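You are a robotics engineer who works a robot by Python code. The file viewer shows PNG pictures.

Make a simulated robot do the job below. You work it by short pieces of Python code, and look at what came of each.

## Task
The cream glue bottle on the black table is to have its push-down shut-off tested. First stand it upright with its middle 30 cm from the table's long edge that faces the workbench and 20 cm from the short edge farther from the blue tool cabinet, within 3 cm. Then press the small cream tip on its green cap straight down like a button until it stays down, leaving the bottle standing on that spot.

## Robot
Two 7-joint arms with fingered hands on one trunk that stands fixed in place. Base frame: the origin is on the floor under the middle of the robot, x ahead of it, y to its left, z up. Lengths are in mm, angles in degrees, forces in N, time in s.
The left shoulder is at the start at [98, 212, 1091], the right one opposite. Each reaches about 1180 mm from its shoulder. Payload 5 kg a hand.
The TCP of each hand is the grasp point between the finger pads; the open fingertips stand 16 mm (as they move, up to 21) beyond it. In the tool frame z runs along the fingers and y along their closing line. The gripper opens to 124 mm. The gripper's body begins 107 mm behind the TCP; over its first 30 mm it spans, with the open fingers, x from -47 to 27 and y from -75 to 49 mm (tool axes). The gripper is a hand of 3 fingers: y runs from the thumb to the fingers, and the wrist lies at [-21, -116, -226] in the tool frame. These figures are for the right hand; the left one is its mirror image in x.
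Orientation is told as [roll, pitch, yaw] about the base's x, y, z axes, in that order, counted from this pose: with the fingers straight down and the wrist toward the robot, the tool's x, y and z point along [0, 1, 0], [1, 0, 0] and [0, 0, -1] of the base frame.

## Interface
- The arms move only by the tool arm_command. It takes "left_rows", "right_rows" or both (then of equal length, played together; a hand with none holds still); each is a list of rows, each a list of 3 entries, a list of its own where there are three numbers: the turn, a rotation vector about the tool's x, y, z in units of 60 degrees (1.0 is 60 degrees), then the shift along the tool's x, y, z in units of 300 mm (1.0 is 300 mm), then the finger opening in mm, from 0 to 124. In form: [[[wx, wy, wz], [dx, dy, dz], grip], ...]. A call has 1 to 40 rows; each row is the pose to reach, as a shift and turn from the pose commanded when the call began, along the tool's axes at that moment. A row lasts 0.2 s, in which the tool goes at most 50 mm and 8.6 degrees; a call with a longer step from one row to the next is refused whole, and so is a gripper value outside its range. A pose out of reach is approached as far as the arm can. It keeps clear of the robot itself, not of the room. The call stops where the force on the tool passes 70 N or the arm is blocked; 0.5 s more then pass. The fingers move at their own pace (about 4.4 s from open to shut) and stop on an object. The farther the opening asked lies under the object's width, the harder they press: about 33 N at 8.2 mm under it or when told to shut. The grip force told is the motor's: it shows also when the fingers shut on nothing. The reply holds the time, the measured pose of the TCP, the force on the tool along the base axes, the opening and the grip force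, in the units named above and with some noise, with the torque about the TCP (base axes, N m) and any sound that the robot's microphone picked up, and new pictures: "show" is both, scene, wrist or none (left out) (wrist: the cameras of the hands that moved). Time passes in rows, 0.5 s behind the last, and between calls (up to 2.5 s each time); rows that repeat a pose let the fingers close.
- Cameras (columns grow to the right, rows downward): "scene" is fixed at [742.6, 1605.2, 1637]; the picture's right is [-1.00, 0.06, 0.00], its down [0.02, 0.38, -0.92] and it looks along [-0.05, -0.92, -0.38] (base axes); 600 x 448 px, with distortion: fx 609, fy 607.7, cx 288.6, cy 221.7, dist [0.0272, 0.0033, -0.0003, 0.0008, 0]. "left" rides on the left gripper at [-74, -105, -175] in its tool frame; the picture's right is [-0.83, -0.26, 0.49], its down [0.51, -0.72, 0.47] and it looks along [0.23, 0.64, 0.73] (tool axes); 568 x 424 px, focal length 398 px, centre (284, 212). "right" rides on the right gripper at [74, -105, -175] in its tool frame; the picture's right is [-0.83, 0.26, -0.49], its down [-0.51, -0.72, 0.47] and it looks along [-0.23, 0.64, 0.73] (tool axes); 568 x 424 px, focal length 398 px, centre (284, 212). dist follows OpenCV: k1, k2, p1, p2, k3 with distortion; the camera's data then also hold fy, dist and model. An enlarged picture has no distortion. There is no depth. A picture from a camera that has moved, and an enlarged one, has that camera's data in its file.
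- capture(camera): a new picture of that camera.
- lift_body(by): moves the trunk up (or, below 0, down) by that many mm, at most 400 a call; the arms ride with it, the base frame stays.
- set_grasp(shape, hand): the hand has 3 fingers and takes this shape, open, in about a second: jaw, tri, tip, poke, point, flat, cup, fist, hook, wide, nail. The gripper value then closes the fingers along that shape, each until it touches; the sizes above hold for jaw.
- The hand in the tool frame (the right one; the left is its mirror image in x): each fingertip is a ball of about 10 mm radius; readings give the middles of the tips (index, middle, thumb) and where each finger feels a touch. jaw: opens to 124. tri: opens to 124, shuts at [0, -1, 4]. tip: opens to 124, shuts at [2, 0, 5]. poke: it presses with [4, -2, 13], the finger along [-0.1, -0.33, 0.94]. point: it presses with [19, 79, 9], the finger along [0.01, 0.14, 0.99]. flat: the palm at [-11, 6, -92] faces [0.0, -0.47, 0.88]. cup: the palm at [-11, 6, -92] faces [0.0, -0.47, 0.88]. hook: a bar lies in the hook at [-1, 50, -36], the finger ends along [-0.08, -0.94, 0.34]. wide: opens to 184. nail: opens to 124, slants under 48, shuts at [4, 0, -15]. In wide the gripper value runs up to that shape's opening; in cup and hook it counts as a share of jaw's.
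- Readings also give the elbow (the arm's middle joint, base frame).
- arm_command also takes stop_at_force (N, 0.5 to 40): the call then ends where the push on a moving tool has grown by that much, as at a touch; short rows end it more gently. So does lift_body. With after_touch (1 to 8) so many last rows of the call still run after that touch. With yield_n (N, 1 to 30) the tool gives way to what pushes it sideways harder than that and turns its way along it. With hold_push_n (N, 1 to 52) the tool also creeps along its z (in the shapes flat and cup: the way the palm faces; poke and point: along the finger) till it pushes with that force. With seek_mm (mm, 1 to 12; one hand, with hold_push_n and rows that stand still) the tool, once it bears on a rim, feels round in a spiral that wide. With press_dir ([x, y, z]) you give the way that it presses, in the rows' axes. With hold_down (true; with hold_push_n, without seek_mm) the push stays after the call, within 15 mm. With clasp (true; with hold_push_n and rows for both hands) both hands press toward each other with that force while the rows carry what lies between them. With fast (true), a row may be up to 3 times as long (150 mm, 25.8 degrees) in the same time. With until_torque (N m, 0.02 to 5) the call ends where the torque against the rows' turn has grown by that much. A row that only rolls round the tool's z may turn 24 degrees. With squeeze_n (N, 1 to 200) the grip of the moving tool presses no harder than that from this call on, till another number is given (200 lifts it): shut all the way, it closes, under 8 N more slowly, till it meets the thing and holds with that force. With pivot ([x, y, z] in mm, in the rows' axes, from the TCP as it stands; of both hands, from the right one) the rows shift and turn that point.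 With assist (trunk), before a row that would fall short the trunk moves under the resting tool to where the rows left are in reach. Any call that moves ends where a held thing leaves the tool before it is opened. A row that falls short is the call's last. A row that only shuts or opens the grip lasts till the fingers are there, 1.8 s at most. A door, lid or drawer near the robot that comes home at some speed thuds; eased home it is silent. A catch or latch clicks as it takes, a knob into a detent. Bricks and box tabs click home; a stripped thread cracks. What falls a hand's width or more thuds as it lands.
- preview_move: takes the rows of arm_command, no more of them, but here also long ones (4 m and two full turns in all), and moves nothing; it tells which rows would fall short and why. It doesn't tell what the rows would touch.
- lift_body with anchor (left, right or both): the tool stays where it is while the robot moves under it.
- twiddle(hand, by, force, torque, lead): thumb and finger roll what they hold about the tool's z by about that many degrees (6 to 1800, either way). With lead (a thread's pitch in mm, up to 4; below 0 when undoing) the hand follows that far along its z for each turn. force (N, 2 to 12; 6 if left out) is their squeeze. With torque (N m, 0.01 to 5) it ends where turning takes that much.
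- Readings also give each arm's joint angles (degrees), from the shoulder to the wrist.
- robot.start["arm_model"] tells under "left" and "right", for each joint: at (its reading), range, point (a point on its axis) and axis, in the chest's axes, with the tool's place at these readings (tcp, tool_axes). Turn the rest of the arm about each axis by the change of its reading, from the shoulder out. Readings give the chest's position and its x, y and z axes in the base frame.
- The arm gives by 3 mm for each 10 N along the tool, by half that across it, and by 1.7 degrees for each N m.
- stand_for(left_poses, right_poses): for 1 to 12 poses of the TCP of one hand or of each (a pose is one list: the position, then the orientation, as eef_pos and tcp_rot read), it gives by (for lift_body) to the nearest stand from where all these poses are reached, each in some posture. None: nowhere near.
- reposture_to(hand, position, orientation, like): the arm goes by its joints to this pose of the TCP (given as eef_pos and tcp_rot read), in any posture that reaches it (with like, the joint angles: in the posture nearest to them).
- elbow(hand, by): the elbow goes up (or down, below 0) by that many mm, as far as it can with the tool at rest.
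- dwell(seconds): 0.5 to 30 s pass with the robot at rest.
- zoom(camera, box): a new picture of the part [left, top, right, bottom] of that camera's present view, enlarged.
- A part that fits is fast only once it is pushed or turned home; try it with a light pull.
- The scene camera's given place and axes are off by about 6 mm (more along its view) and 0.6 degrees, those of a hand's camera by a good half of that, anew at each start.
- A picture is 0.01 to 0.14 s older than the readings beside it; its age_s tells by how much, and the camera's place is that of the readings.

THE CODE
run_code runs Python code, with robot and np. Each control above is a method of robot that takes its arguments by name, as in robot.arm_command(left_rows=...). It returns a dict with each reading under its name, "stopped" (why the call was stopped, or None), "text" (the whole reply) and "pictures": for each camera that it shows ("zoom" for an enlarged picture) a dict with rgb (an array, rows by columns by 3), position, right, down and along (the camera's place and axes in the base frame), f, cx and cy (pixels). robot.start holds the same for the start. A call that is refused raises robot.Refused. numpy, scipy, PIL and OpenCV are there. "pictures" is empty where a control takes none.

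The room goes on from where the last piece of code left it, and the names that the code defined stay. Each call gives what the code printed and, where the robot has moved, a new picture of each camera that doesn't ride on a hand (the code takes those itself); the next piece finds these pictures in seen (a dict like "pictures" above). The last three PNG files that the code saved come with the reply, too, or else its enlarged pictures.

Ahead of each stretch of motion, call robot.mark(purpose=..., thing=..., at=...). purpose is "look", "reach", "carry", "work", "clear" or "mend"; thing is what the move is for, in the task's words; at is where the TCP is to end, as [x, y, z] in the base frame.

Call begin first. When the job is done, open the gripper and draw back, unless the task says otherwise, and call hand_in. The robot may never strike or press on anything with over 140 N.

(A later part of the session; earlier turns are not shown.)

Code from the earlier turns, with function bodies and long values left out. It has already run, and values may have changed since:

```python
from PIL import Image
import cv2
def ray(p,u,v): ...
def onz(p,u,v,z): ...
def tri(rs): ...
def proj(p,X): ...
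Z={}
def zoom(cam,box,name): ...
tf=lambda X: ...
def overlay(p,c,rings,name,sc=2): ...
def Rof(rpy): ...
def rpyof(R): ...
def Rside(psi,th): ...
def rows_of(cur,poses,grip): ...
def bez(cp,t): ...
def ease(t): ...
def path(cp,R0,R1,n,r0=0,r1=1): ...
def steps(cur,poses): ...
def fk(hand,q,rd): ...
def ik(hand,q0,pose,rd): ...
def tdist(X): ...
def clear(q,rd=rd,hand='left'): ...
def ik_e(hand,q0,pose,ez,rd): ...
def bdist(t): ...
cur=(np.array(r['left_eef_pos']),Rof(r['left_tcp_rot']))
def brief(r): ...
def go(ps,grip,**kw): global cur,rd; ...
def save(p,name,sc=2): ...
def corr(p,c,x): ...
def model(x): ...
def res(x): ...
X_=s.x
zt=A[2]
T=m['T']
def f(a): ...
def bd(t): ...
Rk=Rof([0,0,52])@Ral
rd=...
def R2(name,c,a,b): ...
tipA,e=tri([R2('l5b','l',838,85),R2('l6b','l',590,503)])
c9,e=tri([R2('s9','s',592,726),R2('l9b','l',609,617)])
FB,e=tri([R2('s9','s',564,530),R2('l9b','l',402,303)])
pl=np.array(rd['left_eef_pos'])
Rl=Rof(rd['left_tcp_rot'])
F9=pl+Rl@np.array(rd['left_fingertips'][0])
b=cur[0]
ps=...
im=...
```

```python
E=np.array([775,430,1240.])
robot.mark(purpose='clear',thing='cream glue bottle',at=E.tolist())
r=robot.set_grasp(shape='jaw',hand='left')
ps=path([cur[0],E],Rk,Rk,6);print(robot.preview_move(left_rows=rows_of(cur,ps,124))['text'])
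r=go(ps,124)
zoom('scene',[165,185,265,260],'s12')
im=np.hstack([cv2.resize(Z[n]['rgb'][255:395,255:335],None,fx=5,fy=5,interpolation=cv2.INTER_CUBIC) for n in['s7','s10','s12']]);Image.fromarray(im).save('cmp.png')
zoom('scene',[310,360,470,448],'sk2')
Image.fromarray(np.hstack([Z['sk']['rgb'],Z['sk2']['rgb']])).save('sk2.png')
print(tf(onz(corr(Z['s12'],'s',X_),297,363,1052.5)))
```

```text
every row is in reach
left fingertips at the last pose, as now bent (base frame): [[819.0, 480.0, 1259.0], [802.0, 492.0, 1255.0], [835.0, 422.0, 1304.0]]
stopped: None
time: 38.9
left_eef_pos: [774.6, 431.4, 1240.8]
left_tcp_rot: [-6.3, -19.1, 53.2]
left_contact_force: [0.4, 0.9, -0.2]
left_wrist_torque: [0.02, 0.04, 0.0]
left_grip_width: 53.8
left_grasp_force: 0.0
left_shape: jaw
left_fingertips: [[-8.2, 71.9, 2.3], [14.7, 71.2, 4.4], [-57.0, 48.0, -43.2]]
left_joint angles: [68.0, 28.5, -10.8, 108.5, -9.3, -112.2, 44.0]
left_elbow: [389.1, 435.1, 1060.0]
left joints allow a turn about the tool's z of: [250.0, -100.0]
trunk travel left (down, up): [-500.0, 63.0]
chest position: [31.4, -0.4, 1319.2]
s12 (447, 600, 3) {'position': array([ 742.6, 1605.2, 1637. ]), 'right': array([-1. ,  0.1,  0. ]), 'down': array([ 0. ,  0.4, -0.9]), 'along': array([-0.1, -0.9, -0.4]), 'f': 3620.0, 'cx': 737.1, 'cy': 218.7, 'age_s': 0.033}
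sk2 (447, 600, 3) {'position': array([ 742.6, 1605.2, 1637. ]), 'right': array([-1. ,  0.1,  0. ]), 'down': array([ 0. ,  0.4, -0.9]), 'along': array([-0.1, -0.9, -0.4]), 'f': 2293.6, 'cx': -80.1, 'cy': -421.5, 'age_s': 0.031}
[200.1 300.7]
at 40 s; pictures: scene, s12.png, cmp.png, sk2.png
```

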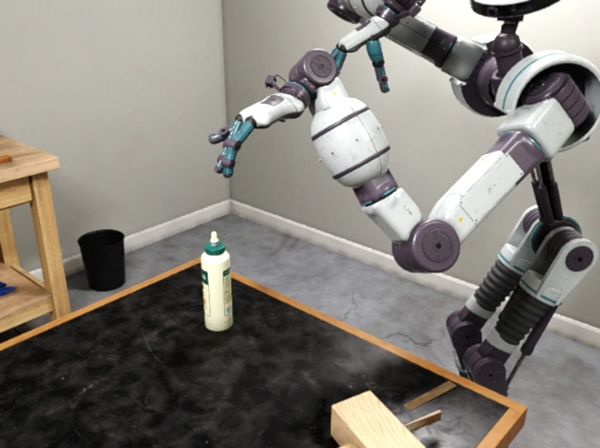

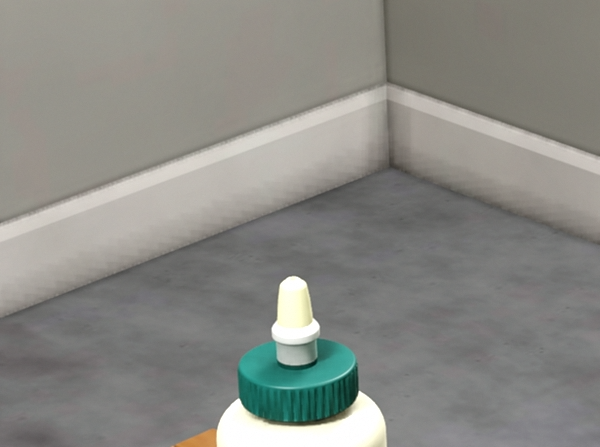

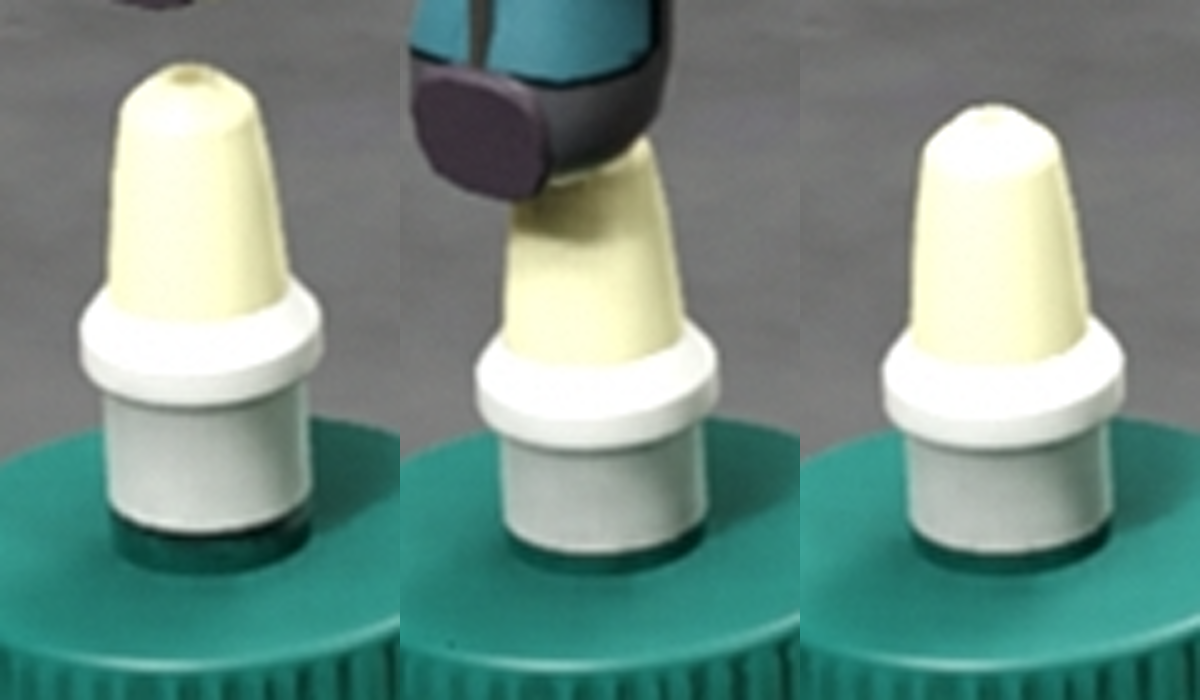

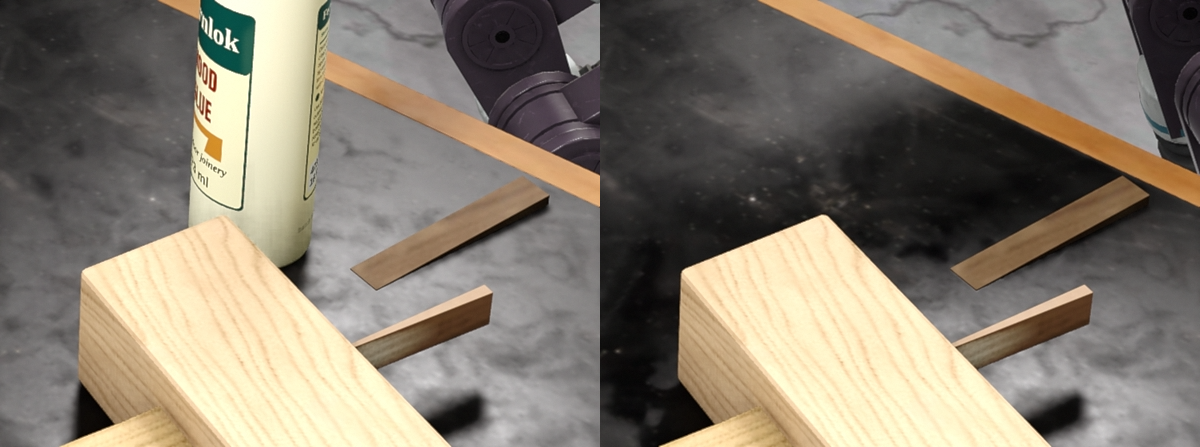

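```python
save(robot.capture(camera='left')['pictures']['left'],'l13.png')
zoom('scene',[195,80,325,185],'s13');save(Z['s13'],'s13.png')
```

```text
s13 (447, 600, 3) {'position': array([ 742.6, 1605.2, 1637. ]), 'right': array([-1. ,  0.1,  0. ]), 'down': array([ 0. ,  0.4, -0.9]), 'along': array([-0.1, -0.9, -0.4]), 'f': 2590.2, 'cx': 421.4, 'cy': 602.9, 'age_s': 0.038}
at 42 s; pictures: l13.png, s13.png
```

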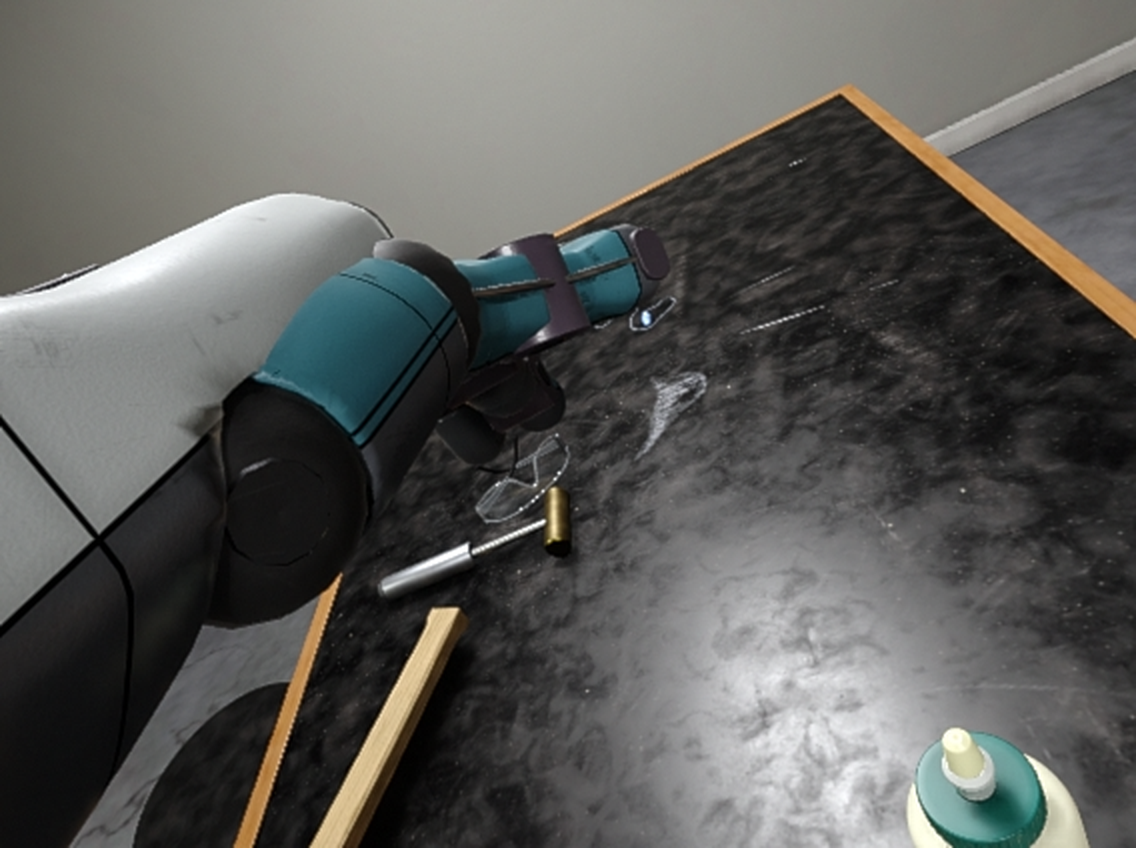

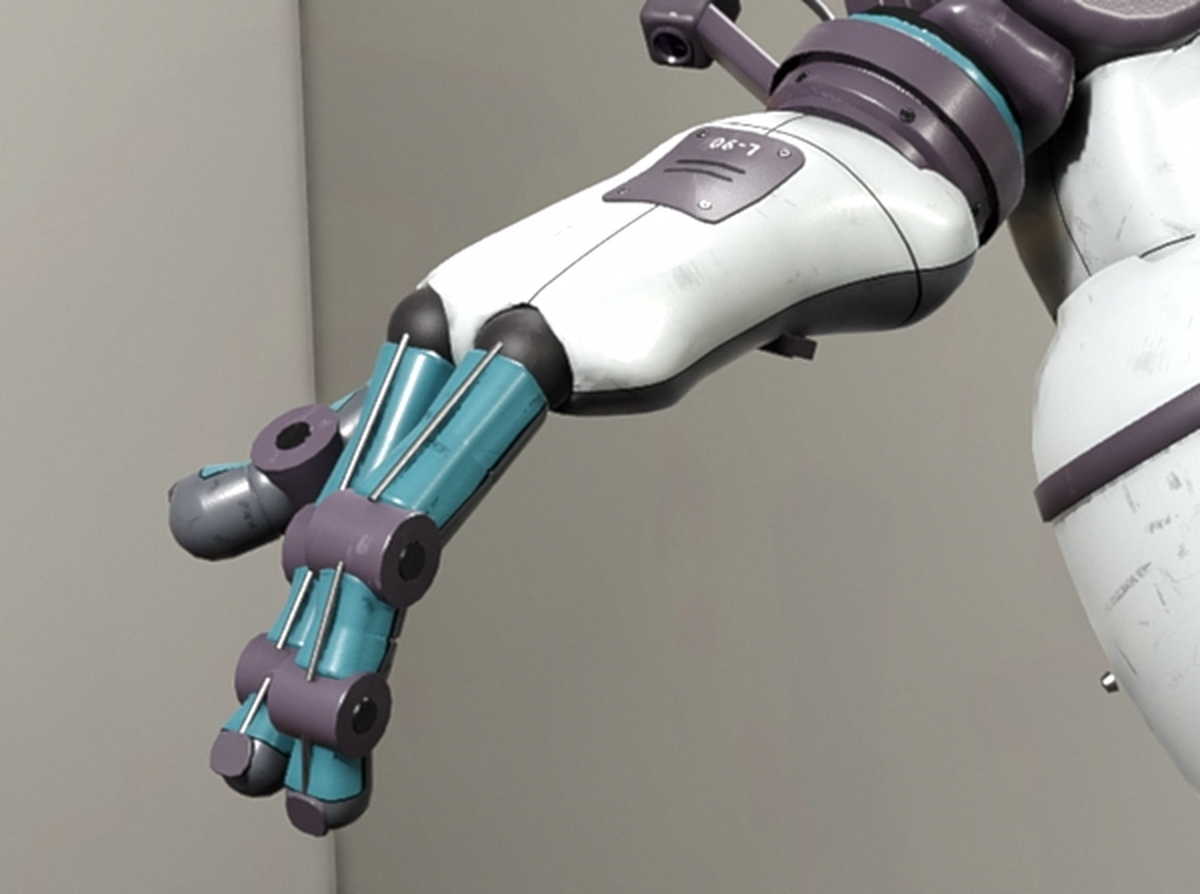

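```python
robot.mark(purpose='clear',thing='cream glue bottle',at=E.tolist())
r=robot.set_grasp(shape='jaw',hand='left');brief(r)
zoom('scene',[165,185,265,260],'s14')
```

```text
stopped: None
time: 43.4
left_eef_pos: [774.7, 431.1, 1240.6]
left_tcp_rot: [-6.2, -19.1, 53.2]
left_contact_force: [1.0, 0.7, -0.5]
left_wrist_torque: [-0.01, 0.01, 0.0]
left_grip_width: 52.6
left_grasp_force: 0.1
left_shape: jaw
left_fingertips: [[-8.1, 70.2, 4.1], [14.7, 71.2, 4.4], [-55.0, 48.1, -41.8]]
left_joint angles: [68.1, 28.5, -10.9, 108.5, -9.3, -112.2, 44.0]
left_elbow: [389.1, 435.1, 1060.0]
trunk travel left (down, up): [-500.0, 63.0]
chest position: [31.4, -0.5, 1319.3]
s14 (447, 600, 3) {'position': array([ 742.6, 1605.2, 1637. ]), 'right': array([-1. ,  0.1,  0. ]), 'down': array([ 0. ,  0.4, -0.9]), 'along': array([-0.1, -0.9, -0.4]), 'f': 3620.0, 'cx': 737.1, 'cy': 218.7, 'age_s': 0.028}
at 44 s; pictures: scene, s14.png
```

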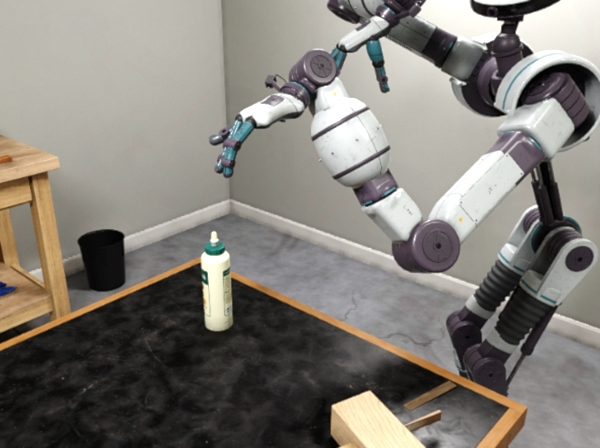

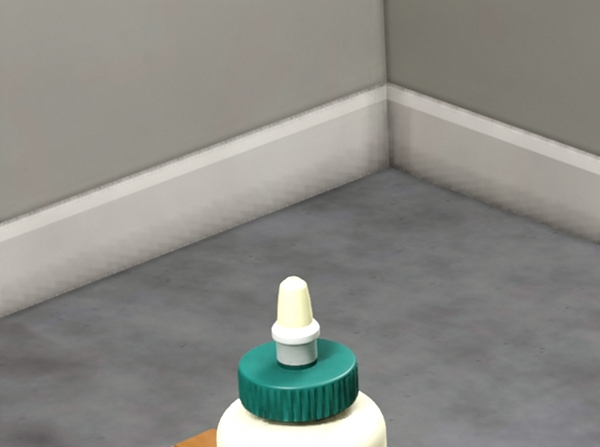

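Request:
hand_in()

```text
Handed in.
```

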